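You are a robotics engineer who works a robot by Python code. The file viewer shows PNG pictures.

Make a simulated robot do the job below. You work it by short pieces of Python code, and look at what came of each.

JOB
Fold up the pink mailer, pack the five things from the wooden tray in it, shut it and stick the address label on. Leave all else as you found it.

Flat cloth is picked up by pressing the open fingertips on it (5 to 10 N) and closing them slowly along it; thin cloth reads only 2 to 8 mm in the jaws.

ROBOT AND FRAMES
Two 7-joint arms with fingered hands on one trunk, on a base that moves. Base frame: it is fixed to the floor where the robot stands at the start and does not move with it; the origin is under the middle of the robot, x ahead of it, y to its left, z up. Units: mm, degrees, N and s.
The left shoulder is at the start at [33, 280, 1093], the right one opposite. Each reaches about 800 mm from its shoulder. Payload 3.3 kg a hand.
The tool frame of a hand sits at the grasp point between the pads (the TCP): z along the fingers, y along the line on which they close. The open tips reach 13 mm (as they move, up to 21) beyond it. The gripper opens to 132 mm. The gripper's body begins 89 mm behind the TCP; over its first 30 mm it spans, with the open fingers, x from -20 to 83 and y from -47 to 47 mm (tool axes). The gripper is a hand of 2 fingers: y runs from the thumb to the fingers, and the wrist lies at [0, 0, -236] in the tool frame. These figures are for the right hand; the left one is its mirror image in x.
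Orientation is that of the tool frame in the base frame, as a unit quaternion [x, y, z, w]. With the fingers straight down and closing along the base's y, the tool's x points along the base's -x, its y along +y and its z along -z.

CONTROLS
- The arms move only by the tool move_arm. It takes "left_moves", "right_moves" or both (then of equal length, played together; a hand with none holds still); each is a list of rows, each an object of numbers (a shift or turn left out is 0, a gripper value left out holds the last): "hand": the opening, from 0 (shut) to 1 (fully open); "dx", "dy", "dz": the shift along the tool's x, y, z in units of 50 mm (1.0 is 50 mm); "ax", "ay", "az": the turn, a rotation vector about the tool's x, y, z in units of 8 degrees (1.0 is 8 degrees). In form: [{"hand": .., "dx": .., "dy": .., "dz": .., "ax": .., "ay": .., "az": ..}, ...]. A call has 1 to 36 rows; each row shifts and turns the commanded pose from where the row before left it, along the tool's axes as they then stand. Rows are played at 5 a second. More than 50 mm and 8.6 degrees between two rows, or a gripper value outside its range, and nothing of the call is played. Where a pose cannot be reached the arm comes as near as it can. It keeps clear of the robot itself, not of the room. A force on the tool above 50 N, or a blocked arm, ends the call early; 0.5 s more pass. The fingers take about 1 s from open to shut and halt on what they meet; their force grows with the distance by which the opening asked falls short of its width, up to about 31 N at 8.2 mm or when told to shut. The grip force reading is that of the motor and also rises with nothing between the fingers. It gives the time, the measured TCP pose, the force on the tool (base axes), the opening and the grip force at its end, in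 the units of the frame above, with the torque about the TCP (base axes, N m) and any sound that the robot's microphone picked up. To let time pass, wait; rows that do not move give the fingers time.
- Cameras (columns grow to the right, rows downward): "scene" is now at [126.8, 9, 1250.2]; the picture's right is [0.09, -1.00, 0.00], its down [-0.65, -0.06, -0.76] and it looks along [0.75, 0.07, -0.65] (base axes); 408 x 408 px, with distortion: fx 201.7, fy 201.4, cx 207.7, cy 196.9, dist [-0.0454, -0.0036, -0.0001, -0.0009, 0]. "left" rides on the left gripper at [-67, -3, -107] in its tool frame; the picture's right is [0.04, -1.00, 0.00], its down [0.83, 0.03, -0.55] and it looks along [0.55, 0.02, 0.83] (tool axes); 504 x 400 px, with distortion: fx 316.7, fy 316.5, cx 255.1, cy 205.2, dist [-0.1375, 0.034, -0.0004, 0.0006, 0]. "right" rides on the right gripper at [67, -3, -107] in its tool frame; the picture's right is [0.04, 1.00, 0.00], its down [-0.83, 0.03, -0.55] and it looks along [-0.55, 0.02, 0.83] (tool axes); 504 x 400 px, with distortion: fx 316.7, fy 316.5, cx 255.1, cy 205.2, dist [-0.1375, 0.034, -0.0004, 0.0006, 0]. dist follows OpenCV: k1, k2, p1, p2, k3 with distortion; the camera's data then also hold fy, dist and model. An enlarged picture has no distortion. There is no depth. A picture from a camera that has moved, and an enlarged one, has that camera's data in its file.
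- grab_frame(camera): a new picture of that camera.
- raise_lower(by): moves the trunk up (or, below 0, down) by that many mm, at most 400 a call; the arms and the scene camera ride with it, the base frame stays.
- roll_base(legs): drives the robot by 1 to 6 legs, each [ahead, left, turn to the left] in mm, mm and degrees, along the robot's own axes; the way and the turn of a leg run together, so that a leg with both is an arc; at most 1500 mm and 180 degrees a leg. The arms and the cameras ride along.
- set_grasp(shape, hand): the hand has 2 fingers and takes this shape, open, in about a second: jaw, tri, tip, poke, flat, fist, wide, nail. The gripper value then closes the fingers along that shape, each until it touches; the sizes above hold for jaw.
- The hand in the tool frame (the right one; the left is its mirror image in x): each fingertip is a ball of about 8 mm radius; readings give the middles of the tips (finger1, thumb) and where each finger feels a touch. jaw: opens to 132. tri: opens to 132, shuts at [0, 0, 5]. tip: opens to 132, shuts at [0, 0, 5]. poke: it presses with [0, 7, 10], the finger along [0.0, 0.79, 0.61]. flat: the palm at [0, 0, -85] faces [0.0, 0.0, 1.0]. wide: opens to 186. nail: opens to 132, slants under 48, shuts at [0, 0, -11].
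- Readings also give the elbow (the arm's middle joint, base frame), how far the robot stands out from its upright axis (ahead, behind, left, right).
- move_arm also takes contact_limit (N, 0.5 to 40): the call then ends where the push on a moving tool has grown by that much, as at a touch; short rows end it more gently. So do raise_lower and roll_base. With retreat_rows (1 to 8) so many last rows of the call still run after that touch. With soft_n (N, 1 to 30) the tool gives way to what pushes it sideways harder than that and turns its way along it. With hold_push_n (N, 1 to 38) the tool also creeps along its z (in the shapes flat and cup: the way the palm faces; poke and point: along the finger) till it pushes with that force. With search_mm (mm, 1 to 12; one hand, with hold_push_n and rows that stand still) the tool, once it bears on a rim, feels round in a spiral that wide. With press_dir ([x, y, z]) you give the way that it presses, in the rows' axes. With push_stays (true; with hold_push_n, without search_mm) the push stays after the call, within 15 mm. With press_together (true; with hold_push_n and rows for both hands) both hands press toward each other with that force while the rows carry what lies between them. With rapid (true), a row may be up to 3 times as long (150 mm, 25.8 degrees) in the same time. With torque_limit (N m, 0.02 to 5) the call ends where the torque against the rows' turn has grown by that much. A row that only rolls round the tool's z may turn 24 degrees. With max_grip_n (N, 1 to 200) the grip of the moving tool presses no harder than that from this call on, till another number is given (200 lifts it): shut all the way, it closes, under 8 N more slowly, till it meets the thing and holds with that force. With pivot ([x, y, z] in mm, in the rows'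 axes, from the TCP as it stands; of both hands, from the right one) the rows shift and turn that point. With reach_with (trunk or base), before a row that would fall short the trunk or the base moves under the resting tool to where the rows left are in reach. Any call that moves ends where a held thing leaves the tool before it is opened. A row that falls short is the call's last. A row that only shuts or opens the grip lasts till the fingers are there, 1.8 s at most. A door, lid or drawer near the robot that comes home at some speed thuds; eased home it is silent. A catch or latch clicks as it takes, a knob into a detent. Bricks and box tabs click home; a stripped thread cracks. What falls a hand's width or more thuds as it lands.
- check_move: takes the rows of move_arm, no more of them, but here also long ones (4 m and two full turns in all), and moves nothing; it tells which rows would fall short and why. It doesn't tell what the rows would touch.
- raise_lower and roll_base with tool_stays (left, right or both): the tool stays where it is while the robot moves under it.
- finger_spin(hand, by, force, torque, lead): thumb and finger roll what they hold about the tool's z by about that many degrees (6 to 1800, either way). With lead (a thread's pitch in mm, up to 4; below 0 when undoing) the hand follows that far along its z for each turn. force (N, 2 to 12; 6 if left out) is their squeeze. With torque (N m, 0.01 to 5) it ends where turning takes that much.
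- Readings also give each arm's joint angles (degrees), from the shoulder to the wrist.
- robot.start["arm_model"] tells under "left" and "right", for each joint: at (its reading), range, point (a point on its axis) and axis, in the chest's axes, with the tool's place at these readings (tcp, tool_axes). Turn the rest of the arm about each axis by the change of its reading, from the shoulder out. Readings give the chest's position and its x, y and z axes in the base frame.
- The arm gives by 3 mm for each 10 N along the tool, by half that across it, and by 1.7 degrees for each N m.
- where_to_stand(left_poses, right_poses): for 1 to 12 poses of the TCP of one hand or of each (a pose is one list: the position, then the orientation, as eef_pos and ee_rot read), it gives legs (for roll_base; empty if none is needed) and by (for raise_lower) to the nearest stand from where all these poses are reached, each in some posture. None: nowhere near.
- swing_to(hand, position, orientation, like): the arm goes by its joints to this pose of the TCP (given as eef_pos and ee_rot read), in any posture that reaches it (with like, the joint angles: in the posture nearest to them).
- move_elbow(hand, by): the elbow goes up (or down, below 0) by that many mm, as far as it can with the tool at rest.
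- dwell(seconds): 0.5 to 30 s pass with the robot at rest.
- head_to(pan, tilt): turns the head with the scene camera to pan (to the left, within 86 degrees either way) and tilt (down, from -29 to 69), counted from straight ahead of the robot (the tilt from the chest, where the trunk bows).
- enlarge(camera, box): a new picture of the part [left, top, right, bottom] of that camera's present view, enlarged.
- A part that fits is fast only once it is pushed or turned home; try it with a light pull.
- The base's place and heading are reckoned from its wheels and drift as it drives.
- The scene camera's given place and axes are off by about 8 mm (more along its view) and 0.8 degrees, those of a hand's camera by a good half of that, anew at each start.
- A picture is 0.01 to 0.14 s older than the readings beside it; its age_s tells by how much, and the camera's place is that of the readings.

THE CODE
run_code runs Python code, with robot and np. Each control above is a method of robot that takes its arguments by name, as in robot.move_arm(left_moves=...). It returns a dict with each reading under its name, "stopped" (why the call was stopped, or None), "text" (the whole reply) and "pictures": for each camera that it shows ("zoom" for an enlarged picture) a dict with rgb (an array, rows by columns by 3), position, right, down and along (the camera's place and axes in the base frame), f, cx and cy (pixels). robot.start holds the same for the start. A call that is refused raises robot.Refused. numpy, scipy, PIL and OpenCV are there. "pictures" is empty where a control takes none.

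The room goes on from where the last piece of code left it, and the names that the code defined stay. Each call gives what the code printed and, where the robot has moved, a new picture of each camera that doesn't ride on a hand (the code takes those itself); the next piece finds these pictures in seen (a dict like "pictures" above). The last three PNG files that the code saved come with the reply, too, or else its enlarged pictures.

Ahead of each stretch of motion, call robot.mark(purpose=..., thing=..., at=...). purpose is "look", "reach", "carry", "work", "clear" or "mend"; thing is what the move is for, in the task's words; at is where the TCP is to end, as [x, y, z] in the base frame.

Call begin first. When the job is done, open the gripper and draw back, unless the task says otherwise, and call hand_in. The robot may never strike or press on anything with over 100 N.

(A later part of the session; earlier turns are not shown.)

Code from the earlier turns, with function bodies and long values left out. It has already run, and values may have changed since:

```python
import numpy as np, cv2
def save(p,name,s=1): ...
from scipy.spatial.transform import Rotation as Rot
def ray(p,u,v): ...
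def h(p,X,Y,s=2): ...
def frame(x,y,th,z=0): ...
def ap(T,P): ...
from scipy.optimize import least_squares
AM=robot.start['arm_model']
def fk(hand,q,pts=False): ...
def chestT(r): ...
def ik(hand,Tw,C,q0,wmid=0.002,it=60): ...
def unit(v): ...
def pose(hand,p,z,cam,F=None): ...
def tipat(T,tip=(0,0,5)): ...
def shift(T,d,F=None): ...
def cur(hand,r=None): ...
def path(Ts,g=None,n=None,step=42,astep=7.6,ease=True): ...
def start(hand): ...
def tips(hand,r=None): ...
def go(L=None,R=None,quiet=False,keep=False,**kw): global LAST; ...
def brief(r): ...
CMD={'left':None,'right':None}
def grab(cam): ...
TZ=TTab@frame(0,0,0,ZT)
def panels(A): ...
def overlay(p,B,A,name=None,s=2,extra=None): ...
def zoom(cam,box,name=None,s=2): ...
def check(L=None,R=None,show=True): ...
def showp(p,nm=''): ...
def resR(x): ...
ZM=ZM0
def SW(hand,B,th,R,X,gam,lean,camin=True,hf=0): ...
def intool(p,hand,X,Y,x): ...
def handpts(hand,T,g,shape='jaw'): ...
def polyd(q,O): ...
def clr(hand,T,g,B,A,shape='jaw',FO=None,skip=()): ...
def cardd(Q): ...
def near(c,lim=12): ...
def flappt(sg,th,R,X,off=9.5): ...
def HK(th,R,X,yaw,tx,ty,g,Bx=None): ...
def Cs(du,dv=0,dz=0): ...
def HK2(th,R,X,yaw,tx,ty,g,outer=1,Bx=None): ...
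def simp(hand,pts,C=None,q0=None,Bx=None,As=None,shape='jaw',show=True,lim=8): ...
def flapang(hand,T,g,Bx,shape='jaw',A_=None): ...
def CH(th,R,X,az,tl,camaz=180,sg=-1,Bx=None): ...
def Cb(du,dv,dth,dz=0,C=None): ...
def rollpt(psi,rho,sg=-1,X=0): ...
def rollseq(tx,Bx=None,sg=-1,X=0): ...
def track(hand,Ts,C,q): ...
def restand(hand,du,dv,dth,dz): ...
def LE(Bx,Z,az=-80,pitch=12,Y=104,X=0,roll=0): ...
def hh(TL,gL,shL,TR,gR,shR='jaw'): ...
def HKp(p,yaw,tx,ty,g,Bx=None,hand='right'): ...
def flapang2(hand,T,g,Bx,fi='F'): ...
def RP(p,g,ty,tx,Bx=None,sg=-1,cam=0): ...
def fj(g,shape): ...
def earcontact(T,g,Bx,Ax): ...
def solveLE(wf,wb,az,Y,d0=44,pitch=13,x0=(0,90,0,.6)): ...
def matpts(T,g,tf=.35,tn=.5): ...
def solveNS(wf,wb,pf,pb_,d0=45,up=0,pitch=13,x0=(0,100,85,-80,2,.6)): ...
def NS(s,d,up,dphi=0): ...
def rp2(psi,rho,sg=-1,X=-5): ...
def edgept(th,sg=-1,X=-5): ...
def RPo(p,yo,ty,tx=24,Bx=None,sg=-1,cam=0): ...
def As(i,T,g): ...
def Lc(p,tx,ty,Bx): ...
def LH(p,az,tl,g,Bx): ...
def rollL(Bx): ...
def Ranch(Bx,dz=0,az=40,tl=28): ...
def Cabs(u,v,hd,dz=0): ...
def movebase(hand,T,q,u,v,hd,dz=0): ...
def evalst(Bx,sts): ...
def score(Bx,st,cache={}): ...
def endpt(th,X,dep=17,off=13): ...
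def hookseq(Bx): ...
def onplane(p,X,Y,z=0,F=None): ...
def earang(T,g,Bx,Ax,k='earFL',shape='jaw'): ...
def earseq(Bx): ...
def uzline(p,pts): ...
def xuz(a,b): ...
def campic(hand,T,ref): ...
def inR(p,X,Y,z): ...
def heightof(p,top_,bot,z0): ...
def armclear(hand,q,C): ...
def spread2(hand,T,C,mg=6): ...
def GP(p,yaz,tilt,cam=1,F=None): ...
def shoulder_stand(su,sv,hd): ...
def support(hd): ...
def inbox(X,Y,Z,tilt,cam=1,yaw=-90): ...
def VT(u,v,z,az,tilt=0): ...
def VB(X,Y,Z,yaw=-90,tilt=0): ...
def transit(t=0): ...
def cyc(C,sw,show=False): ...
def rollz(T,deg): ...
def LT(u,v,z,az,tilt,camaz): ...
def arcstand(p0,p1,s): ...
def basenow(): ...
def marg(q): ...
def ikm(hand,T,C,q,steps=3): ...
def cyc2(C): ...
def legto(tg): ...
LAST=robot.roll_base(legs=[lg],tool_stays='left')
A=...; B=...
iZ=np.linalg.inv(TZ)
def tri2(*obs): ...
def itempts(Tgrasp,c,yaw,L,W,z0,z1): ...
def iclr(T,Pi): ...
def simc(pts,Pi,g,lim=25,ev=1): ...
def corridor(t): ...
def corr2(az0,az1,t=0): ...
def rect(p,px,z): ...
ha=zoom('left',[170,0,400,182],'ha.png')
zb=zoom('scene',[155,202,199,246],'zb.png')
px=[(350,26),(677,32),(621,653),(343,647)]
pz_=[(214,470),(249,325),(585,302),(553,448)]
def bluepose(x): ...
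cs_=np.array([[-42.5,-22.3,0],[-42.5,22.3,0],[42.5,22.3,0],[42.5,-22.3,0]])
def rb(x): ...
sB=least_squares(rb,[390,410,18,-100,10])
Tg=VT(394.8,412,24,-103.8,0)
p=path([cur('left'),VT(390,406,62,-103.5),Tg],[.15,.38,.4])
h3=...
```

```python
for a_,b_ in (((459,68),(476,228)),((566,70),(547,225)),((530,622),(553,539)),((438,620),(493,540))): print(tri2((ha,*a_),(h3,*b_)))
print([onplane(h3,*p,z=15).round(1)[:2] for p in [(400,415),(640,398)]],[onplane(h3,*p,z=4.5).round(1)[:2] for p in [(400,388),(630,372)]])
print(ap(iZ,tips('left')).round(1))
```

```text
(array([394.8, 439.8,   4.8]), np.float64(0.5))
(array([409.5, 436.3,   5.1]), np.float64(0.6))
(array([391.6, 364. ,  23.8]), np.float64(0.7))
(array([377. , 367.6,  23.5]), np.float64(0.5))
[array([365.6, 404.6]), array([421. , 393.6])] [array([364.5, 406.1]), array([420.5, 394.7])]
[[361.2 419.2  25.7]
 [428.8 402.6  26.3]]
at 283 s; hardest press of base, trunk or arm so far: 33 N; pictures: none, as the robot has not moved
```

```python
T0=start('left'); Ta=shift(T0,[1.6,0.6,-8],TZ)
p=[(Ta,.39)]+[(shift(Ta,[0,0,-2.5*i]),.39) for i in (1,2,3)]
if check(p):
    go(p,contact_limit=2); print(ap(iZ,tips('left')).round(1))
    if ap(iZ,tips('left'))[:,2].max()<17.5:
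        T0=cur('left'); go([(T0,.15)],max_grip_n=14,keep=True); print(LAST['left_fingertips'])
h3=grab('left'); save(h3,'l.png',2)
```

```text
OK
  L elbow end [259. 501. 440.] [ 53.  71. -94.  57. -50.  10. -49.]
   left off target [-0.73 -0.32  6.  ] 0.1
t 284.8 stopped: stopped in row 4 (left hand): the force on the tool changed by as much as was asked; the commanded pose now lies on the row's line, as far along as the tool got
  L pos [851.  360.9 780.5] uvz [395.72 412.2  780.5 ] F [-0.4  0.2  1.1] w 51.5 gf 0.1 q [ 54  73 -94  60 -51   9 -48] elb [ 256  507 1209]
  R pos [ 122.4  -38.1 1098.9] uvz [-278.83  -72.62 1098.9 ] F [-0.1 -0.7 -0.4] w 39.1 gf 0.0 q [114  33 -92 130 -84  -5 -97] elb [-546  -45 1381]
   left_touch: [[0.4, 34.5, 14.7], -] | hardest press of base, trunk or arm so far: 33 N
[[364.  420.   14.3]
 [428.6 403.6  14.8]]
   left off target [ 0.  -0.1  0. ] 0.0
t 285.8 stopped: None
  L pos [851.  360.8 780.5] uvz [395.73 412.1  780.5 ] F [-0.2  0.6  0.5] w 39.2 gf 14.5 q [ 54  73 -93  60 -51   9 -48] elb [ 256  507 1209]
  R pos [ 122.4  -38.1 1099. ] uvz [-278.83  -72.62 1099.  ] F [-0.3  0.5  0. ] w 39.1 gf 0.1 q [114  33 -92 130 -84  -5 -97] elb [-546  -45 1381]
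   left_mean force: [0.1, 0.17, 1.34] | left_touch: [[-0.2, 22.6, 4.8], [0.0, -22.3, 5.5]] | right_mean force: [0.05, 0.14, -0.14] | hardest press of base, trunk or arm so far: 33 N
[[0.1, 28.4, 4.7], [-0.1, -28.1, 4.8]]
at 286 s; hardest press of base, trunk or arm so far: 33 N; pictures: scene, l.png
```

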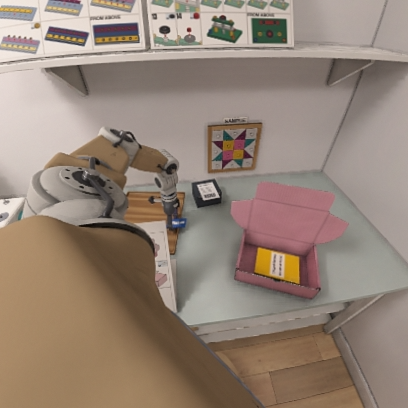

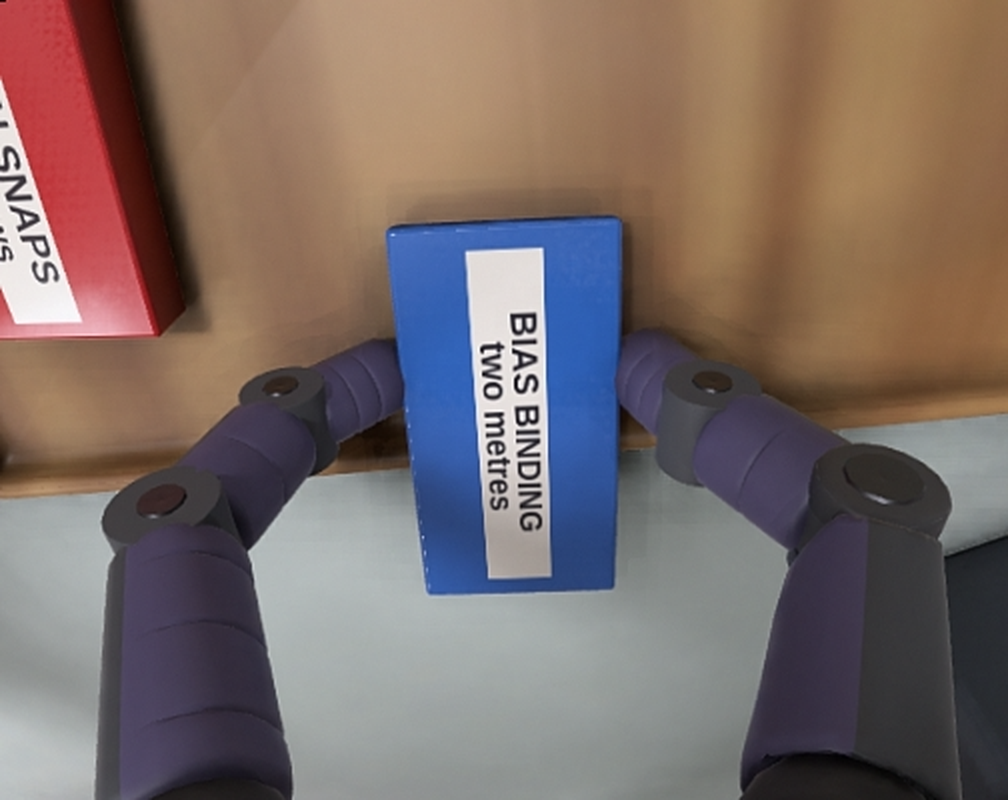

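```python
Tp=VB(6,34,44.5,-90,0)
cp=path([T0,VT(392,404,58,-103.8),VT(345,330,108,-104),VB(0,245,116,-82),VB(-16,155,116,-88),VB(0,58,106,-90),VB(5,37,74,-90),Tp],step=38)
Pi=itempts(T0,(393,403),-103.8,85,45,4.5,27); simc(cp[-9:],Pi,.3,lim=25)
if check(cp):
    robot.mark(purpose='carry',thing='bias binding',at=[float(x) for x in Tp[:3,3]])
    go(cp,keep=True)
print(ap(np.linalg.inv(B),tips('left')).round(1))
h4=grab('left'); save(h4,'l.png',1)
```

```text
0 [255 290 121] [ 69  70 -83 103 -78 -10 -11] 0.0  | 
1 [229 266 121] [ 69  65 -83 105 -80 -12  -6] 0.0  | 
2 [207 234 121] [ 71  58 -83 103 -82 -12  -4] 0.0  | 
3 [191 200 121] [ 72  51 -84  98 -83 -12  -3] 0.0  | 
4 [179 162 119] [ 74  43 -85  89 -83 -12  -5] 0.0  | spL:23(it) inL:23(it)
5 [171 126 114] [ 75  36 -87  79 -82 -11  -9] 0.0  | inL:24(it) spL:24(it)
6 [165 100  94] [ 75  29 -89  67 -79 -10 -14] 0.0 lid:22(Tprox) | 
7 [164  92  65] [ 72  26 -90  60 -74 -10 -18] 0.0 lid:18(Tprox) | 
8 [164  91  50] [ 71  24 -91  56 -72 -10 -20] 0.0 lid:16(Tprox) back:22(Tprox) | 
OK
  L elbow end [175. 279. 422.] [ 71.  24. -92.  56. -72.  -9. -20.]
   left off target [-1.55 -1.71 -0.1 ] 0.3
t 289.2 stopped: None
  L pos [580.3  68.9 810.4] uvz [162.62  89.38 810.4 ] F [-0.1  0.   1.5] w 38.8 gf 13.8 q [  78   24 -109   63  -64    0  -10] elb [ 177  270 1207]
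  R pos [ 120.7  -37.6 1099.1] uvz [-280.58  -72.33 1099.1 ] F [ 0.4  0.4 -0.2] w 39.1 gf 0.0 q [114  33 -92 130 -84  -5 -97] elb [-546  -43 1383]
   left_touch: [[-0.5, 23.1, 5.8], [1.0, -21.5, 4.8]] | hardest press of base, trunk or arm so far: 33 N
[[-22.8  31.6  44.8]
 [ 33.7  31.9  44.5]]
at 289 s; hardest press of base, trunk or arm so far: 33 N; pictures: scene, l.png
```

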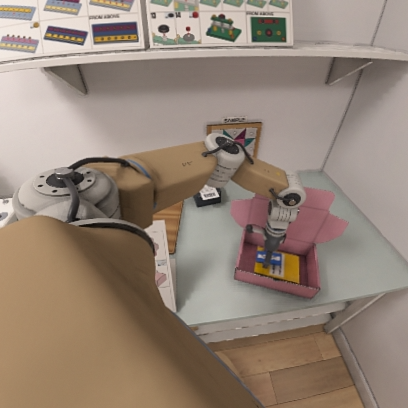

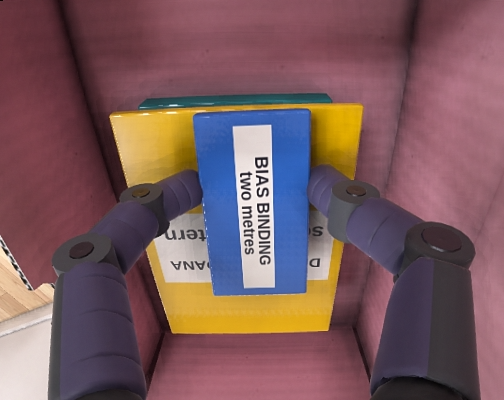

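```python
T0=start('left')
Tg=VT(319,483,33,-106.5,0)
rp=path([T0,VB(3,38,78,-90),VB(-4,65,110,-90),VB(-18,155,116,-88),VB(3,250,116,-82),VT(325,350,104,-104),VT(324,445,68,-106.5),shift(Tg,[0,-4,12],TZ),Tg],[.42]*9)
simp('left',rp[6:],lim=60)
if check(rp+[(shift(Tg,[0,0,-22]),.42)]):
    robot.mark(purpose='clear',thing='bias binding',at=[float(x) for x in VB(-4,65,110)[:3,3]])
    go([(T0,.42)],keep=True,quiet=True); print(LAST['stopped'],LAST['left_width'])
    if not LAST['stopped']:
        robot.mark(purpose='reach',thing='box of snaps',at=[float(x) for x in shift(Tg,[0,0,-19])[:3,3]])
        go(rp,keep=True)
h9=grab('left'); save(h9,'l.png',2); z1=zoom('scene',[220,170,360,310]); overlay(z1,B,A,'z1.png');
```

```text
0 [  3 250 121] [  86   71 -106  106  -71   -7   -8] e 0.0 elb [269 475 496]  armcard 140
1 [ 25 289 118] [  86   75 -107  100  -69   -5  -17] e 0.0 elb [268 499 498]  armcard 139
2 [ 43 326 112] [  85   79 -108   94  -67   -3  -25] e 0.0 elb [266 515 498]  armcard 147
3 [ 35 357 103] [  83   83 -109   94  -64   -3  -29] e 0.0 elb [261 538 498]  armcard 140
4 [ 18 393  88] [  81   88 -111   96  -59   -3  -35] e 0.0 elb [253 566 498]  armcard 133
5 [ -1 426  71] [  77   93 -114   96  -52   -3  -40] e 0.0 elb [245 587 500] table:58(Ftip) armcard 128
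6 [-16 449  53] [  74   94 -118   95  -45   -3  -42] e 0.0 elb [241 595 500] table:40(Ftip) armcard 125
7 [-19 455  38] [  72   92 -121   93  -40   -2  -42] e 0.0 elb [244 589 497] table:25(Ftip) armcard 126
OK
  L elbow end [250. 573. 488.] [  69.   88. -125.   90.  -34.   -0.  -41.]
None 55.7
   left off target [1.71 1.38 1.2 ] 0.4
t 294.5 stopped: None
  L pos [785.2 441.9 800.2] uvz [320.53 484.58 800.2 ] F [-0.8  0.   0.1] w 56.1 gf 0.0 q [  67   93 -116   94  -41   -2  -42] elb [ 243  591 1259]
  R pos [ 121.7  -38.5 1098.6] uvz [-279.47  -73.1  1098.6 ] F [-0.5  0.4  0.1] w 39.1 gf 0.2 q [114  33 -92 130 -84  -5 -98] elb [-546  -44 1379]
   hardest press of base, trunk or arm so far: 33 N
at 295 s; hardest press of base, trunk or arm so far: 33 N; pictures: scene, l.png, z1.png
```

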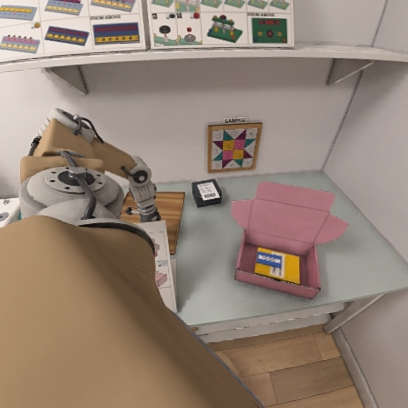

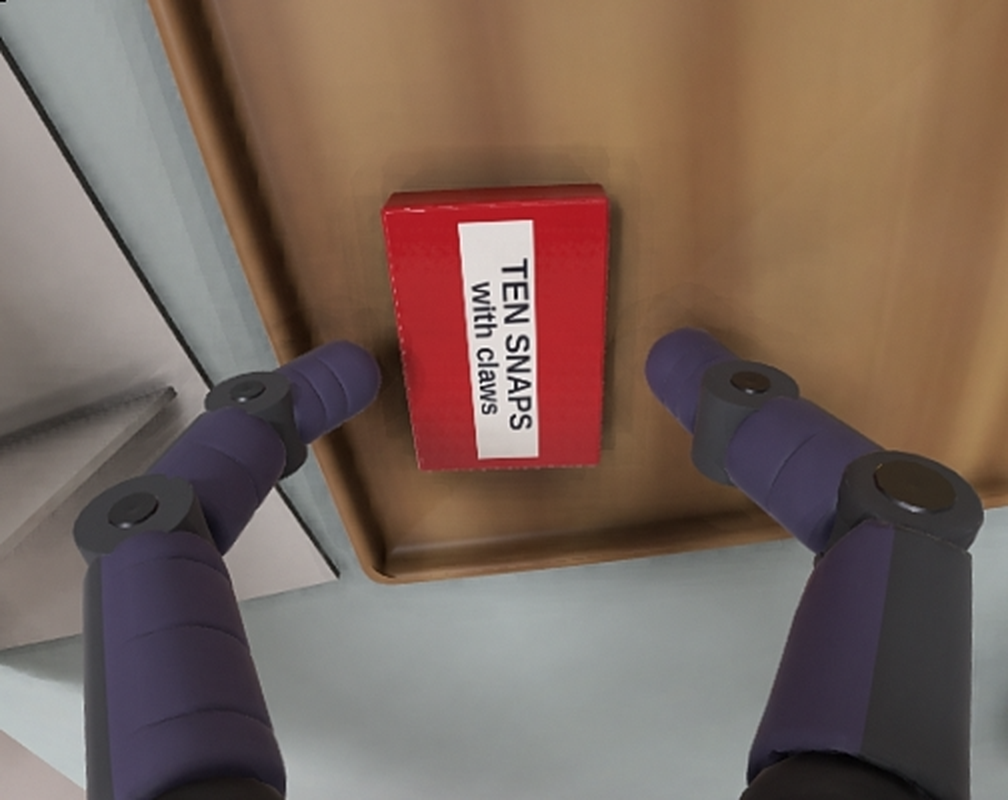

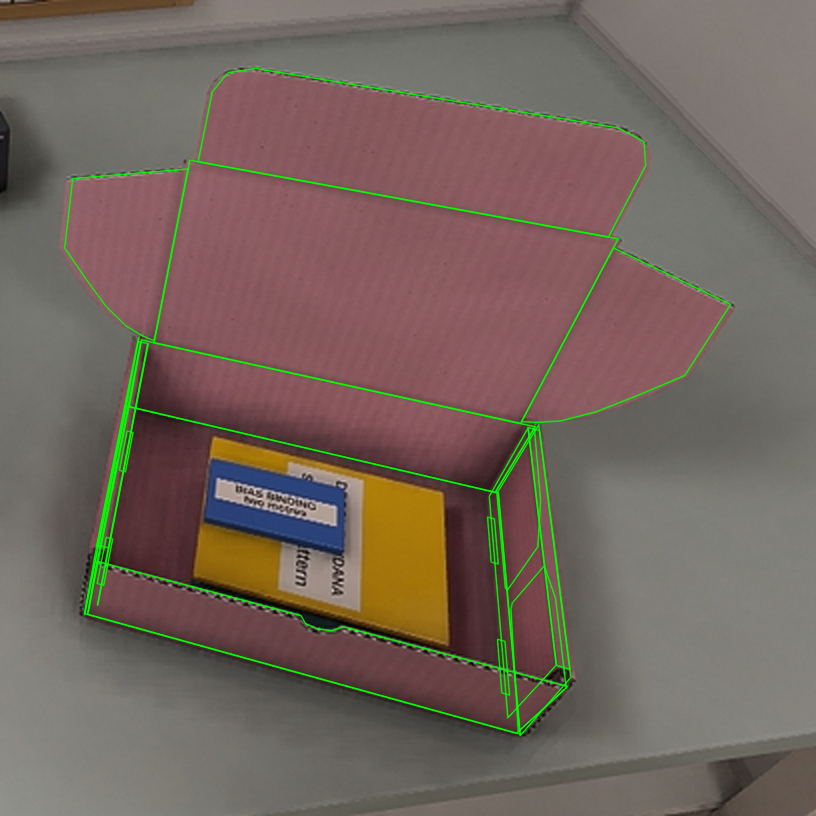

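```python
cb=rect(h9,[(383,211),(608,199),(598,464),(418,470)],16.5).mean(0)
print('blue',[onplane(z1,*p,z=37,F=B).round()[:2] for p in [(210,459),(345,486),(343,546),(205,517)]],'yellow',[onplane(z1,*p,z=31,F=B).round()[:2] for p in [(213,436),(443,492),(448,644),(193,578)]])
tc=ap(iZ,tips('left')).mean(0); T0=start('left')
Ta=shift(T0,[cb[0]-tc[0],cb[1]-tc[1],18-tc[2]],TZ)
p=[(Ta,.42)]+[(shift(Ta,[0,0,-2.5*i]),.42) for i in (1,2,3,4)]
if check(p):
    go(p,contact_limit=2); print(ap(iZ,tips('left')).round(1))
    if ap(iZ,tips('left'))[:,2].max()<16:
        T0=cur('left'); go([(T0,.18)],max_grip_n=14,keep=True); print(LAST['left_fingertips'])
h3=grab('left'); save(h3,'l.png',2)
```

```text
16.5 centre [317.3 484.5] sides 46.9 68.6 az -16.2 -107.0
blue [array([27., 65.]), array([ 31., -19.]), array([-12., -19.]), array([-16.,  64.])] yellow [array([49., 65.]), array([ 48., -81.]), array([-54., -79.]), array([-55.,  66.])]
OK
  L elbow end [250. 573. 486.] [  63.   87. -120.   90.  -33.   -1.  -40.]
   left off target [0.48 0.25 8.15] 0.4
t 296.3 stopped: stopped in row 4 (left hand): the force on the tool changed by as much as was asked; the commanded pose now lies on the row's line, as far along as the tool got
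  L pos [780.4 442.1 781.1] uvz [315.75 484.19 781.1 ] F [0.1 0.4 0.4] w 56.0 gf 0.0 q [  64   90 -118   92  -35   -2  -41] elb [ 247  581 1254]
  R pos [ 121.6  -38.3 1098.7] uvz [-279.6   -72.92 1098.7 ] F [ 0.1 -0.8 -0.1] w 39.1 gf 0.0 q [114  33 -92 130 -84  -5 -97] elb [-546  -44 1379]
   hardest press of base, trunk or arm so far: 33 N
[[281.1 493.9  15.2]
 [351.4 472.6  14.7]]
   left off target [ 0.1  0.2 -0.1] 0.0
t 297.7 stopped: None
  L pos [780.5 442.3 781. ] uvz [315.82 484.4  781.  ] F [-0.4 -0.2 -0.8] w 43.2 gf 14.0 q [  64   90 -118   92  -35   -2  -41] elb [ 247  581 1254]
  R pos [ 121.6  -38.3 1098.8] uvz [-279.6   -72.92 1098.8 ] F [-0.1  0.5  0.4] w 39.1 gf 0.1 q [114  33 -92 130 -84  -5 -97] elb [-546  -44 1379]
   left_mean force: [-0.02, -0.03, 0.51] | left_touch: [[0.4, 24.9, 5.2], [0.2, -22.9, 3.8]] | right_mean force: [0.13, 0.07, 0.15] | hardest press of base, trunk or arm so far: 33 N
[[0.3, 30.2, 4.9], [-0.5, -28.7, 4.6]]
at 298 s; hardest press of base, trunk or arm so far: 33 N; pictures: scene, l.png
```

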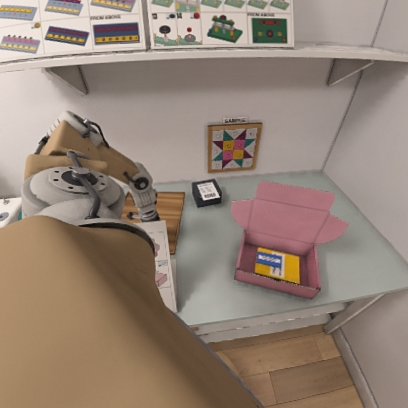

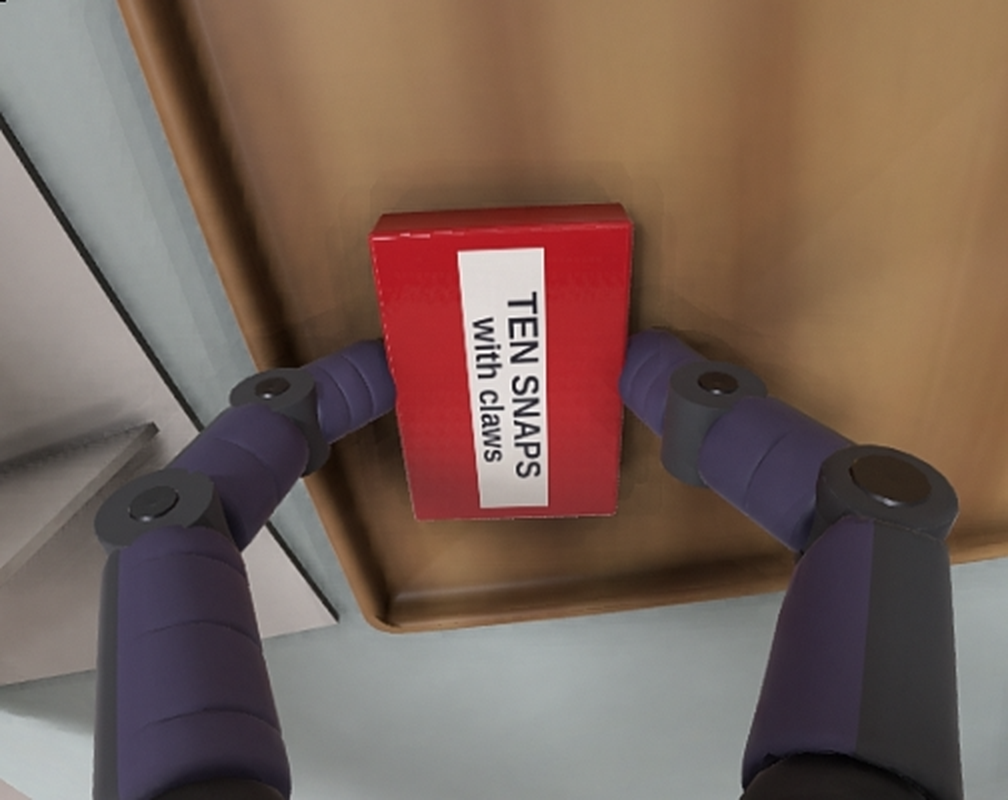

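```python
Tp=VB(2,-61,47,-90,7)
cp=path([T0,VT(318,478,55,-106.5),VT(326,420,92,-106),VT(315,335,110,-104),VB(-2,240,116,-84),VB(-16,150,116,-88,2),VB(-3,10,110,-90,5),VB(1,-54,80,-90,7),Tp],step=40)
Pi=itempts(T0,(316.5,484.5),-106.5,69,47,4.5,16.5); simc(cp,Pi,.33,lim=35,ev=2)
if check(cp):
    robot.mark(purpose='carry',thing='box of snaps',at=[float(x) for x in Tp[:3,3]])
    go(cp,keep=True)
print(ap(np.linalg.inv(B),tips('left')).round(1))
h4=grab('left'); save(h4,'l.png',1); z1=zoom('scene',[220,170,360,310],'z1.png')
```

```text
0 [317 482  44] [  67   92 -115   94  -42   -2  -42] 0.0 table:31(Ttip) | 
2 [325 428  94] [  75   91 -105   97  -59   -3  -36] 0.0  | 
4 [320 349 113] [  79   80 -101   94  -68   -4  -26] 0.0  | 
6 [267 299 120] [ 80  72 -99 103 -72  -7 -14] 0.0  | 
8 [213 241 121] [ 81  61 -98 105 -74  -9  -4] 0.0  | 
10 [178 170 121] [ 81  48 -98  96 -73  -8  -1] 0.0 inL:29(Ttip) spL:29(Ttip) sideL:31(Ttip) earFL:33(Ftip) | spL:24(it) inL:24(it)
12 [153  94 117] [ 82  34 -98  79 -72  -5  -5] 0.0 lid:31(Tprox) | 
14 [125  21  93] [  80   17 -101   53  -66    1  -13] 0.0 lid:24(Tprox) | spR:34(it) inR:34(it)
16 [120   7  52] [  75    8 -105   36  -61    7  -19] 0.0 lid:20(Tprox) back:26(Tmid) front:35(Fprox) | inR:19(it) base:28(it) spR:32(it)
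OK
  L elbow end [110. 227. 431.] [  75.    8. -105.   36.  -61.    7.  -19.]
   left off target [ 1.05 -3.07 -0.86] 0.3
t 301.7 stopped: None
  L pos [529.5 -10.4 812.1] uvz [121.86   4.48 812.1 ] F [ 0.5 -0.8 -0.1] w 42.9 gf 14.5 q [  76   10 -104   40  -61    5  -18] elb [ 119  228 1194]
  R pos [ 121.5  -37.4 1099.6] uvz [-279.81  -72.04 1099.6 ] F [-0.5 -0.2  0.2] w 39.1 gf 0.1 q [114  33 -92 130 -84  -5 -97] elb [-547  -45 1380]
   left_touch: [[-0.1, 24.6, 5.7], [1.0, -22.8, 4.1]] | hardest press of base, trunk or arm so far: 33 N
[[-25.7 -63.3  46.2]
 [ 33.2 -62.5  46.6]]
at 302 s; hardest press of base, trunk or arm so far: 33 N; pictures: scene, l.png, z1.png
```

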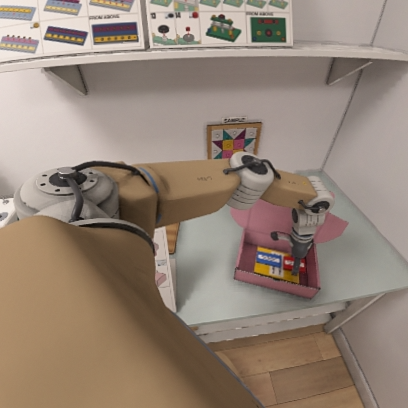

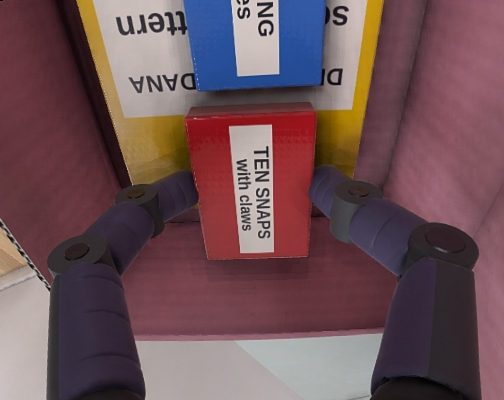

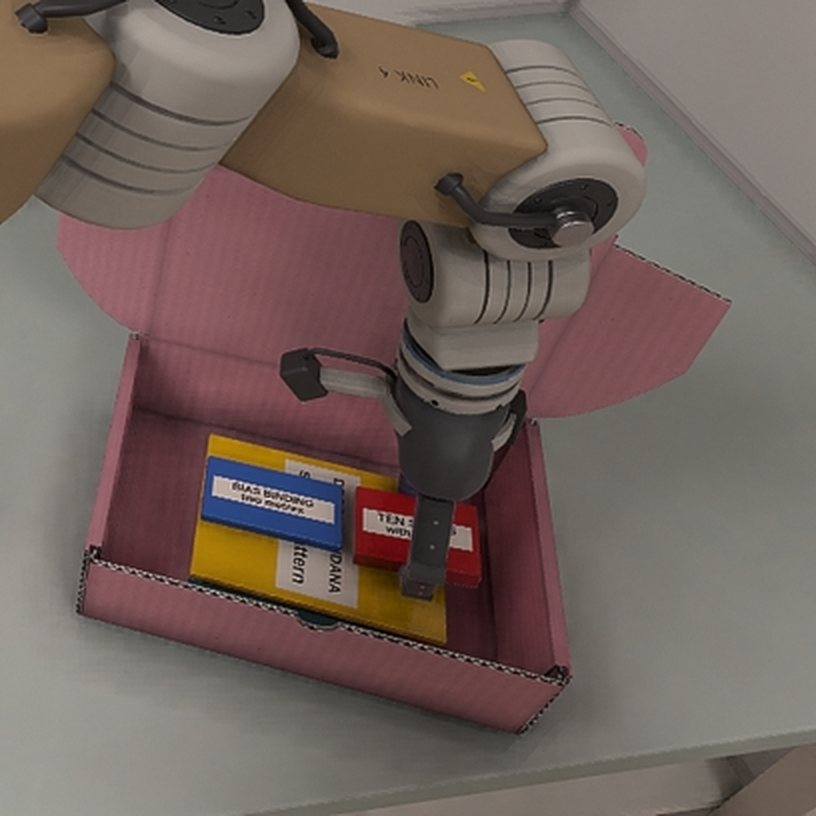

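```python
def sg(hand): return 1 if hand=='left' else -1
def AA(**k):
    a=dict(A)
    if 'wing' in k: w=k.pop('wing'); a['wingL']=a['wingR']=w
    a.update(k); return a
def FP(hand,phi,th=0,dz=0,back=0,eta=20,r=50,Y=88,lid=None,dx=0):
    s=sg(hand); a=AA(flap=phi,lid=A['lid'] if lid is None else lid); F,_=panels(a); p=ap(F['flap'],[311.5+r,s*Y,ZM])
    psi=np.radians(phi+th+a['lid']+a['back']-90); z=np.array([0,-s*np.cos(np.radians(eta)),-np.sin(np.radians(eta))])
    c=np.array([-np.sin(psi),0,0])+np.cos(psi)*np.array([0,-s*np.sin(np.radians(eta)),np.cos(np.radians(eta))])
    return tipat(pose(hand,p-z*back+[dx,0,dz],z,c,B))
def WP(hand,om,th,gam,lam,back=0,dz=0,d=50,a_=112,dx=0):
    s=sg(hand); n='wingL' if s>0 else 'wingR'; p=ap(panels(AA(wing=om,lid=gam))[0][n],[155.4+a_,s*(114.8+d),ZM])
    R=panels(AA(wing=om+th,lid=gam))[0][n][:3,:3]; ah=R[:,0]; dh=s*R[:,1]; l=np.radians(lam)
    z=-(np.sin(l)*dh+np.cos(l)*ah); return tipat(pose(hand,p-z*back+[dx,0,dz],z,-np.cos(l)*dh+np.sin(l)*ah,B))
g0=A['lid']
def closeseq(hand):
    S=[('fpre',FP(hand,0,0,back=50),.3,AA()),('f0',FP(hand,0,5),.04,AA())]
    S+=[(f'f{p}',FP(hand,p,t),.04,AA(flap=p)) for p,t in ((20,18),(50,14),(80,5),(108,-6))]
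    S+=[('frel',FP(hand,60,-15),.3,AA(flap=55)),('fout',FP(hand,45,-20,back=55),.3,AA(flap=55)),('wpre',WP(hand,0,0,g0,48,back=50),.3,AA(flap=55)),('w0',WP(hand,0,5,g0,42),.04,AA(flap=55))]
    S+=[(f'w{o}',WP(hand,o,t,g0,l),.04,AA(flap=55,wing=o)) for o,t,l in ((20,18,42),(50,10,45),(80,-3,50),(98,-12,54))]
    S+=[(f'l{g}',WP(hand,96,-12,g,l),.04,AA(flap=55,wing=96,lid=g)) for g,l in ((15,50),(30,45),(45,42))]
    return S
RG={h_:np.array(AM[h_]['range']) for h_ in ('left','right')}
def ikm2(hand,T,C,q,steps=2):
    rg=RG[hand]; q,e=ik(hand,T,C,q,it=30); cost=lambda q:np.exp(-np.minimum(q-rg[:,0],rg[:,1]-q)/10).sum()
    for i in range(steps):
        Tq,P,Ax=fk(hand,q,True); J=np.vstack([np.cross(Ax,Tq[:3,3]-P).T,200*Ax.T]); nv=np.linalg.svd(J)[2][-1]
        s=np.argmin([cost(q+s*3*nv) for s in (-1,0,1)])-1
        if s==0: break
        q,e=ik(hand,T,C,q+s*3*nv,it=10)
    return q,e
def boxstand(X,Y,dh=0): p=ap(iZ@B,[X,Y,0]); T=iZ@B; return (p[0],p[1],np.degrees(np.arctan2(T[1,0],T[0,0]))+dh)
for dz in (0,-70):
    st_=boxstand(-475,0); C=Cabs(*st_,dz); print(np.round(st_),dz)
    for hd in ('left','right'):
        for nm,T,g,a in closeseq(hd):
            if nm in('f0','f108','w0','w50','w98','l45'): print('  ',hd,nm.ljust(5),spread2(hd,T,C),near(clr(hd,T,g,B,a),20))
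```

```text
[-286.  264.  -25.] 0
   left f0    .........|.........|...... flap:2(Ftip)
   left f108  .........|OOOO.....|...... flap:1(Ttip)
   left w0    .........|....Ol...|...... wingL:2(Ftip)
   left w50   .lOll..lO|OOOOO....|...... wingL:1(Ttip)
   left w98   OOOOOOOOO|OOOOOl...|...... wingL:1(Ttip)
   left l45   OOOOOl...|.lll.....|...... wingL:1(Ftip)
   right f0    .........|.........|...... flap:2(Ftip)
   right f108  .........|OOOO.....|...... flap:1(Ttip)
   right w0    .........|....Ol...|...... wingR:2(Ftip)
   right w50   .lOll..lO|OOOOO....|...... wingR:1(Ftip)
   right w98   OOOOOOOOO|OOOOOl...|...... wingR:1(Ftip)
   right l45   OOOOll...|.lll.....|...... wingR:1(Ttip)
[-286.  264.  -25.] -70
   left f0    .........|.OO......|...... flap:2(Ftip)
   left f108  .......OO|OOOOOl...|...... flap:1(Ttip)
   left w0    .........|...OO....|...... wingL:2(Ftip)
   left w50   OO..lOOOO|OOOOO....|...... wingL:1(Ttip)
   left w98   .lOOOOO..|lOOOOOl..|...... wingL:1(Ttip)
   left l45   OOOOl....|...l.....|...... wingL:1(Ftip)
   right f0    .........|.OO......|...... flap:2(Ftip)
   right f108  .......OO|OOOOOl...|...... flap:1(Ttip)
   right w0    .........|...OO....|...... wingR:2(Ftip)
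   right w50   OO..lOOOO|OOOOll...|...... wingR:1(Ftip)
   right w98   .lOOOOO..|lOOOOOO..|...... wingR:1(Ftip)
   right l45   OOOOl....|...l.....|...... wingR:1(Ttip)
at 302 s; hardest press of base, trunk or arm so far: 33 N; pictures: none, as the robot has not moved
```

```python
def FP(hand,phi,th=0,dz=0,back=0,eta=20,fw=0,r=50,Y=88,lid=None,dx=0):
    s=sg(hand); a=AA(flap=phi,lid=A['lid'] if lid is None else lid); F,_=panels(a); p=ap(F['flap'],[311.5+r,s*Y,ZM])
    psi=np.radians(phi+th+a['lid']+a['back']-90); z=unit([np.tan(np.radians(fw)),-s,-np.tan(np.radians(eta))])
    n=np.array([np.cos(psi),0,np.sin(psi)]); c=np.cross(z,n)*s
    return tipat(pose(hand,p-z*back+[dx,0,dz],z,c,B))
print((np.linalg.inv(B)@FP('left',0,0)).round(2),(np.linalg.inv(B)@FP('right',0,0)).round(2))
def closeseq(hand):
    S=[('fpre',FP(hand,0,0,back=45,fw=18,eta=12),.35,AA()),('f0',FP(hand,0,5,fw=18,eta=12),.04,AA())]
    S+=[(f'f{p}',FP(hand,p,t,fw=f,eta=e),.04,AA(flap=p)) for p,t,f,e in ((20,16,14,16),(50,12,14,20),(80,2,14,20),(108,-8,14,20))]
    S+=[('frel',FP(hand,60,-15,fw=18),.3,AA(flap=55)),('fout',FP(hand,45,-25,back=50,fw=22),.3,AA(flap=55)),('wpre',WP(hand,0,22,g0,55,back=45),.35,AA(flap=55)),('w0',WP(hand,0,22,g0,50),.04,AA(flap=55))]
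    S+=[(f'w{o}',WP(hand,o,t,g0,l),.04,AA(flap=55,wing=o)) for o,t,l in ((20,20,48),(50,8,48),(80,-8,50),(98,-20,52))]
    S+=[(f'l{g}',WP(hand,96,-20,g,l),.04,AA(flap=55,wing=96,lid=g)) for g,l in ((15,48),(30,43),(45,40))]
    return S
def trk(hand,C,q,Ts,verbose=None):
    rg=RG[hand]; em=0; mg=99; cm=999; vm=0; jm=0; W=iZ@C; worst=''
    for k,(a_,b_) in enumerate(zip(Ts,Ts[1:])):
        for T,_ in path([a_,b_],step=45,astep=14,ease=False):
            q,e=ikm2(hand,T,C,q); m=np.minimum(q-rg[:,0],rg[:,1]-q)
            if e>max(em,1): worst=f'@{k}'
            em=max(em,e)
            if m.min()<mg: mg=m.min(); jm=f'q{m.argmin()+1}@{k}'
            cm=min(cm,armclear(hand,q,C)[0]); vm=min(vm,ap(W,fk(hand,q,True)[1][3])[1])
        if verbose: print('  ',verbose[k][0].ljust(5),q.round().astype(int),round(e,1),'elb',ap(W,fk(hand,q,True)[1][3]).round().astype(int),np.round(armclear(hand,q,C)),near(clr(hand,T,verbose[k][2],B,verbose[k][3]),22))
    return q,f'e{em:.0f}{worst} m{mg:.0f}({jm}) c{cm:.0f} v{vm:.0f}'
SL,SR=closeseq('left'),closeseq('right')
qR0=np.array(LAST['right_joint angles']); qL0=np.array([95,40,-110,60,-40,-40,-60.])
for X,Y,dh in ((-478,0,0),(-455,-45,0),(-455,0,10),(-430,-45,10)):
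  for dz in (-40,-100):
    st_=boxstand(X,Y,dh); C=Cabs(*st_,dz); TR_=C@np.linalg.inv(chestT(LAST))@cur('right')
    best=None
    for q0 in ([95,40,-110,60,-40,-40,-60.],[90,20,-100,50,-70,-10,-150],[90,20,-100,50,-70,-10,0],[90,20,-100,50,-70,-10,120]):
        q,e=ikm2('left',SL[0][1],C,np.array(q0,float),6)
        if best is None or e<best[0]-1: best=(e,q)
    print(np.round(st_),dz,round(st_[0]+support(st_[2])),'L',best[1].round(),trk('left',C,best[1],[s[1] for s in SL])[1],'| R',trk('right',C,qR0,[TR_]+[s[1] for s in SR])[1])
```

```text
[[ -0.07   1.     0.    93.99]
 [  0.34   0.02  -0.94  92.7 ]
 [ -0.94  -0.06  -0.34 283.9 ]
 [  0.     0.     0.     1.  ]] [[  0.07   1.    -0.    93.99]
 [  0.34  -0.02   0.94 -92.7 ]
 [  0.94  -0.06  -0.34 283.9 ]
 [  0.     0.     0.     1.  ]]
[-289.  265.  -25.] -40 42 L [  92.   35. -137.   66.   42.   36. -165.] e271@15 m0(q3@1) c11 v0 | R e239@16 m0(q7@0) c354 v-283
[-289.  265.  -25.] -100 42 L [ 102.   38. -137.   73.   36.   36. -164.] e205@13 m0(q3@1) c-2 v0 | R e205@14 m0(q3@2) c325 v-282
[-287.  214.  -25.] -40 44 L [  94.   43. -139.   71.   43.   39. -168.] e195@13 m0(q3@1) c-46 v0 | R e250@16 m0(q7@0) c327 v-330
[-287.  214.  -25.] -100 44 L [ 104.   46. -139.   78.   36.   40. -167.] e265@14 m0(q3@1) c-19 v0 | R e334@16 m0(q3@2) c408 v-329
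[-268.  255.  -15.] -40 48 L [  87.   21. -134.   52.   45.   42. -159.] e240@15 m0(q3@1) c7 v0 | R e360@16 m0(q3@0) c468 v-310
[-268.  255.  -15.] -100 48 L [  97.   24. -132.   61.   38.   41. -159.] e267@15 m0(q7@1) c-5 v0 | R e344@16 m0(q3@0) c456 v-311
[-265.  204.  -15.] -40 52 L [  90.   29. -136.   60.   47.   43. -162.] e186@13 m0(q7@1) c-50 v0 | R e364@16 m0(q7@0) c457 v-357
[-265.  204.  -15.] -100 52 L [  99.   32. -134.   68.   39.   43. -162.] e243@14 m0(q7@1) c-21 v0 | R e348@16 m0(q3@0) c440 v-360
at 302 s; hardest press of base, trunk or arm so far: 33 N; pictures: none, as the robot has not moved
```

```python
_FP,_WP=FP,WP
def flipz(T): T=T.copy(); T[:3,0]*=-1; T[:3,1]*=-1; return T
FP=lambda *a,**k: flipz(_FP(*a,**k))
WP=lambda *a,**k: flipz(_WP(*a,**k))
SL,SR=closeseq('left'),closeseq('right')
for X,Y,dh in ((-478,0,0),(-455,0,10),(-470,30,8)):
  for dz in (0,-50,-100):
    st_=boxstand(X,Y,dh); C=Cabs(*st_,dz); TR_=C@np.linalg.inv(chestT(LAST))@cur('right')
    q,e=ikm2('left',SL[0][1],C,np.array([92,35,-120,66,20,36,15.]),6)
    print(np.round(st_),dz,round(st_[0]+support(st_[2])),'L',q.round(),round(e),trk('left',C,q,[s[1] for s in SL])[1],'| R',trk('right',C,qR0,[TR_]+[s[1] for s in SR])[1])
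st_=boxstand(-478,0,0); C=Cabs(*st_,-50); q,e=ikm2('left',SL[0][1],C,np.array([92,35,-120,66,20,36,15.]),6); trk('left',C,q,[s[1] for s in SL],SL[1:])
```

```text
[-289.  265.  -25.] 0 42 L [  79.   39. -112.   65.   19.   43.   -5.] 0 e0 m2(q3@14) c46 v0 | R e0 m2(q3@15) c381 v-267
[-289.  265.  -25.] -50 42 L [  86.   42. -113.   72.   15.   40.   -3.] 0 e0 m4(q6@15) c46 v0 | R e0 m4(q6@16) c383 v-275
[-289.  265.  -25.] -100 42 L [  94.   44. -113.   76.   11.   40.    0.] 0 e76@15 m0(q2@14) c41 v0 | R e75@16 m0(q2@15) c359 v-279
[-268.  255.  -15.] 0 48 L [  78.   24. -110.   53.   16.   49.   -5.] 0 e0 m2(q5@14) c45 v0 | R e17@16 m0(q6@16) c381 v-305
[-268.  255.  -15.] -50 48 L [  85.   27. -111.   61.   14.   46.   -2.] 0 e0 m2(q3@14) c44 v0 | R e48@15 m0(q3@14) c386 v-310
[-268.  255.  -15.] -100 48 L [  91.   30. -110.   66.   11.   45.    1.] 0 e0 m6(q6@15) c40 v0 | R e116@16 m0(q2@14) c388 v-313
[-269.  289.  -17.] 0 51 L [  77.   22. -110.   53.   16.   46.   -5.] 0 e12@15 m0(q3@15) c45 v0 | R e10@16 m0(q3@16) c381 v-270
[-269.  289.  -17.] -50 51 L [  84.   26. -110.   61.   13.   43.   -2.] 0 e0 m2(q3@15) c44 v0 | R e17@16 m0(q6@16) c383 v-275
[-269.  289.  -17.] -100 51 L [  91.   28. -110.   66.   10.   41.    1.] 0 e0 m9(q6@15) c40 v0 | R e34@15 m0(q3@14) c387 v-278
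   f0    [  82   36 -106   68    9   38  -12] 0.0 elb [137 537 420] [ 64. 274.] flap:1(Ttip)
   f20   [  84   37 -103   70   -2   41  -47] 0.0 elb [138 541 430] [ 84. 285.] flap:1(Ftip)
   f50   [  84   40 -101   78  -10   35  -75] 0.0 elb [136 558 432] [ 87. 284.] flap:1(Ftip)
   f80   [  78   42  -94   80  -14   33 -100] 0.0 elb [131 566 411] [ 66. 261.] flap:1(Ftip)
   f108  [  74   40  -94   77  -14   33 -121] 0.0 elb [129 561 396] [ 46. 237.] flap:1(Ftip)
   frel  [ 73  43 -83  84 -22  26 -68] 0.0 elb [126 575 399] [ 75. 276.] flap:14(Ttip)
   fout  [ 73  52 -80  92 -23  23 -44] 0.0 elb [114 619 410] [ 80. 301.] 
   wpre  [ 87  43 -97  67 -36  36 -26] 0.0 elb [134 570 445] [100. 281.] 
   w0    [  87   34 -100   61  -37   34  -25] 0.0 elb [141 525 442] [112. 267.] wingL:1(Ttip)
   w20   [ 85  43 -95  88 -36   3  -4] 0.0 elb [134 571 440] [ 84. 275.] wingL:1(Ttip)
   w50   [ 86  42 -95 105 -40 -24  21] 0.0 elb [135 564 443] [ 94. 279.] wingL:2(Ftip)
   w80   [  91   31 -101  110  -50  -42   50] 0.0 elb [142 507 459] [134. 276.] wingL:2(Ttip)
   w98   [  93   22 -105  109  -58  -48   67] 0.0 elb [139 462 469] [156. 271.] wingL:1(Ftip)
   l15   [  91   19 -124  119  -35  -77   59] 0.0 elb [136 452 451] [125. 212.] wingL:1(Ftip)
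   l30   [  86    7 -137  115  -36  -95   72] 0.0 elb [118 400 421] [115. 160.] wingL:1(Ttip)
   l45   [  73    0 -142  101  -44 -111   83] 0.0 elb [ 87 376 356] [92. 94.] wingL:1(Ttip)
at 302 s; hardest press of base, trunk or arm so far: 33 N; pictures: none, as the robot has not moved
```

```python
T0=shift(start('left'),[-1,5,-1],B)
Tv=shift(FP('left',0,0,back=45,fw=14,eta=22),[-35,38,-8],B)
rp=path([T0,VB(-2,-52,92,-90,9),VB(-8,10,165,-88,24),VB(5,110,240,-84,48),Tv],[.44,.44,.42,.4,.38])
q=simp('left',rp[::2]+rp[-1:],lim=35)
CS=boxstand(-478,0,0)
for s in np.linspace(0,1,5)[1:]:
    b=arcstand(basenow(),CS,s); C=Cabs(*b,0); q,e=ik('left',Tv,C,q); TR_=C@np.linalg.inv(chestT(LAST))@cur('right')
    print(np.round(b),q.round(),round(e,1),np.round(armclear('left',q,C)),round(b[0]+support(b[2])),(iZ@TR_)[:3,3].round(),near(clr('right',TR_,.3,B,A),120))
if check([(T0,None),(T0,.44)]+rp):
    go([(T0,None),(T0,.44)],keep=True,quiet=True); print(LAST['stopped'],LAST['left_width'])
    if not LAST['stopped']:
        robot.mark(purpose='reach',thing="mailer's tuck flap",at=[float(x) for x in Tv[:3,3]])
        go(rp,keep=True)
z1=zoom('scene',[220,170,360,310],'z1.png')
```

```text
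0 [  0 -54  74] [  77   16 -100   51  -63    1  -15] e 0.0 elb [145 242 443] lid:21(Tprox) back:31(Tdist) armcard 258
1 [ -7 -19 143] [ 79  39 -90  87 -64  -7  -5] e 0.0 elb [226 324 467] lid:33(Tprox) armcard 233
2 [ -8  45 196] [ 75  65 -84 111 -53  -7  -6] e 0.0 elb [266 449 479]  armcard 228
3 [  2 108 239] [ 68  88 -83 119 -32   4 -16] e 0.0 elb [254 563 504]  armcard 171
4 [ 27 151 274] [ 62 100 -90 118  -7  17 -21] e 0.0 elb [231 615 527]  armcard 151
5 [ 48 171 292] [ 61 102 -97 113   9  23 -20] e 0.0 elb [225 624 529]  armcard 151
6 [ 48 171 292] [ 61 102 -97 113   9  23 -20] e 0.0 elb [225 624 529]  armcard 151
[-292.  346.  -55.] [ 63.  89. -89. 105.  -2.  27. -21.] 0.0 [106. 314.] 45 [-212.  -91.  339.] 
[-296.  319.  -45.] [ 67.  76. -86.  96. -13.  31. -25.] 0.0 [106. 314.] 46 [-142.  -97.  339.] 
[-295.  292.  -35.] [ 72.  62. -86.  85. -21.  36. -29.] 0.0 [106. 314.] 45 [-73. -92. 339.] 
[-289.  265.  -25.] [ 77.  47. -89.  72. -25.  43. -33.] 0.0 [106. 314.] 42 [ -5. -75. 339.] 
OK
  L elbow end [225. 625. 529.] [ 62. 102. -97. 113.   8.  23. -20.]
None 57.9
   left off target [ 0.88 -1.13 -2.24] 0.4
t 306.9 stopped: None
  L pos [ 690.8  163.7 1051.2] uvz [ 260.74  196.94 1051.2 ] F [-0.2  0.4 -0.6] w 50.3 gf 0.1 q [ 63 103 -99 114   8  23 -21] elb [ 221  627 1290]
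  R pos [ 122.8  -37.7 1099.9] uvz [-278.48  -72.18 1099.9 ] F [ 0.  -0.5  0.2] w 39.1 gf 0.0 q [114  33 -92 130 -84  -5 -97] elb [-548  -44 1379]
   hardest press of base, trunk or arm so far: 33 N
at 307 s; hardest press of base, trunk or arm so far: 33 N; pictures: scene, z1.png
```

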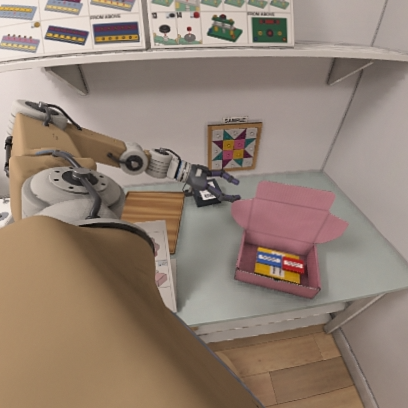

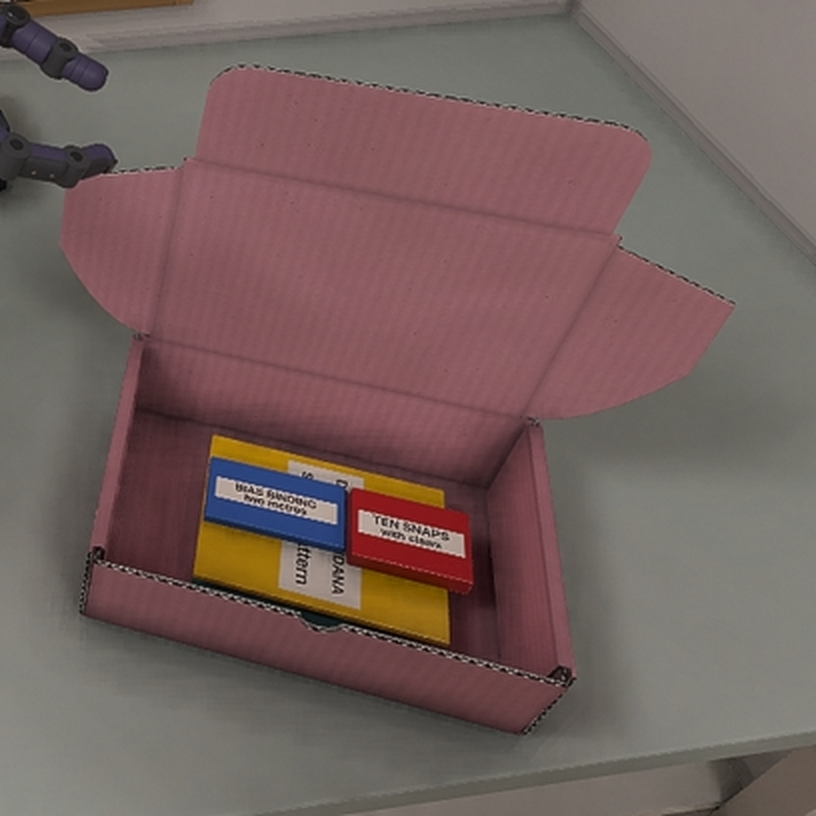

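```python
def legto(tg):
    b=basenow(); th=tg[2]-b[2]; z=complex(tg[0]-b[0],tg[1]-b[1])*np.exp(-1j*np.radians(b[2]+th/2))
    if abs(th)>1e-6: z*=np.radians(th/2)/np.sin(np.radians(th/2))
    return [float(z.real),float(z.imag),float(th)]
CS=boxstand(-472,0,0); lg=legto(CS); print(CS,lg)
robot.mark(purpose='reach',thing="mailer's tuck flap",at=[float(x) for x in cur('left')[:3,3]])
LAST=robot.roll_base(legs=[lg],tool_stays='left'); CMD['left']=CMD['right']=None; brief(LAST); print(basenow())
LAST=robot.head_to(pan=0,tilt=48); s=grab('scene'); save(s,'s.png',2)
z1=zoom('scene',[125,105,290,270]); overlay(z1,B,A,'z1.png');
```

```text
(np.float64(-283.6484663887874), np.float64(262.4242980797565), np.float64(-24.994742208846734)) [78.2623374418904, -78.90907205366919, 39.405257791153275]
t 312.9 stopped: None
  L pos [ 689.2  160.1 1051. ] uvz [ 259.59  193.18 1051.  ] F [ 0.2 -0.6 -0.3] w 50.3 gf 0.1 q [ 78  49 -93  76 -20  42 -30] elb [ 127  595 1232]
  R pos [ 394.7  -78.  1098.9] uvz [  -3.7   -79.04 1098.9 ] F [-0.6 -0.5 -0.2] w 39.1 gf 0.0 q [114  33 -92 130 -84  -6 -97] elb [-228 -224 1382]
   hardest press of base, trunk or arm so far: 33 N
(np.float64(-285.3940094272033), np.float64(260.6621556403334), -25.4)
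at 315 s; hardest press of base, trunk or arm so far: 33 N; pictures: scene, s.png, z1.png
```

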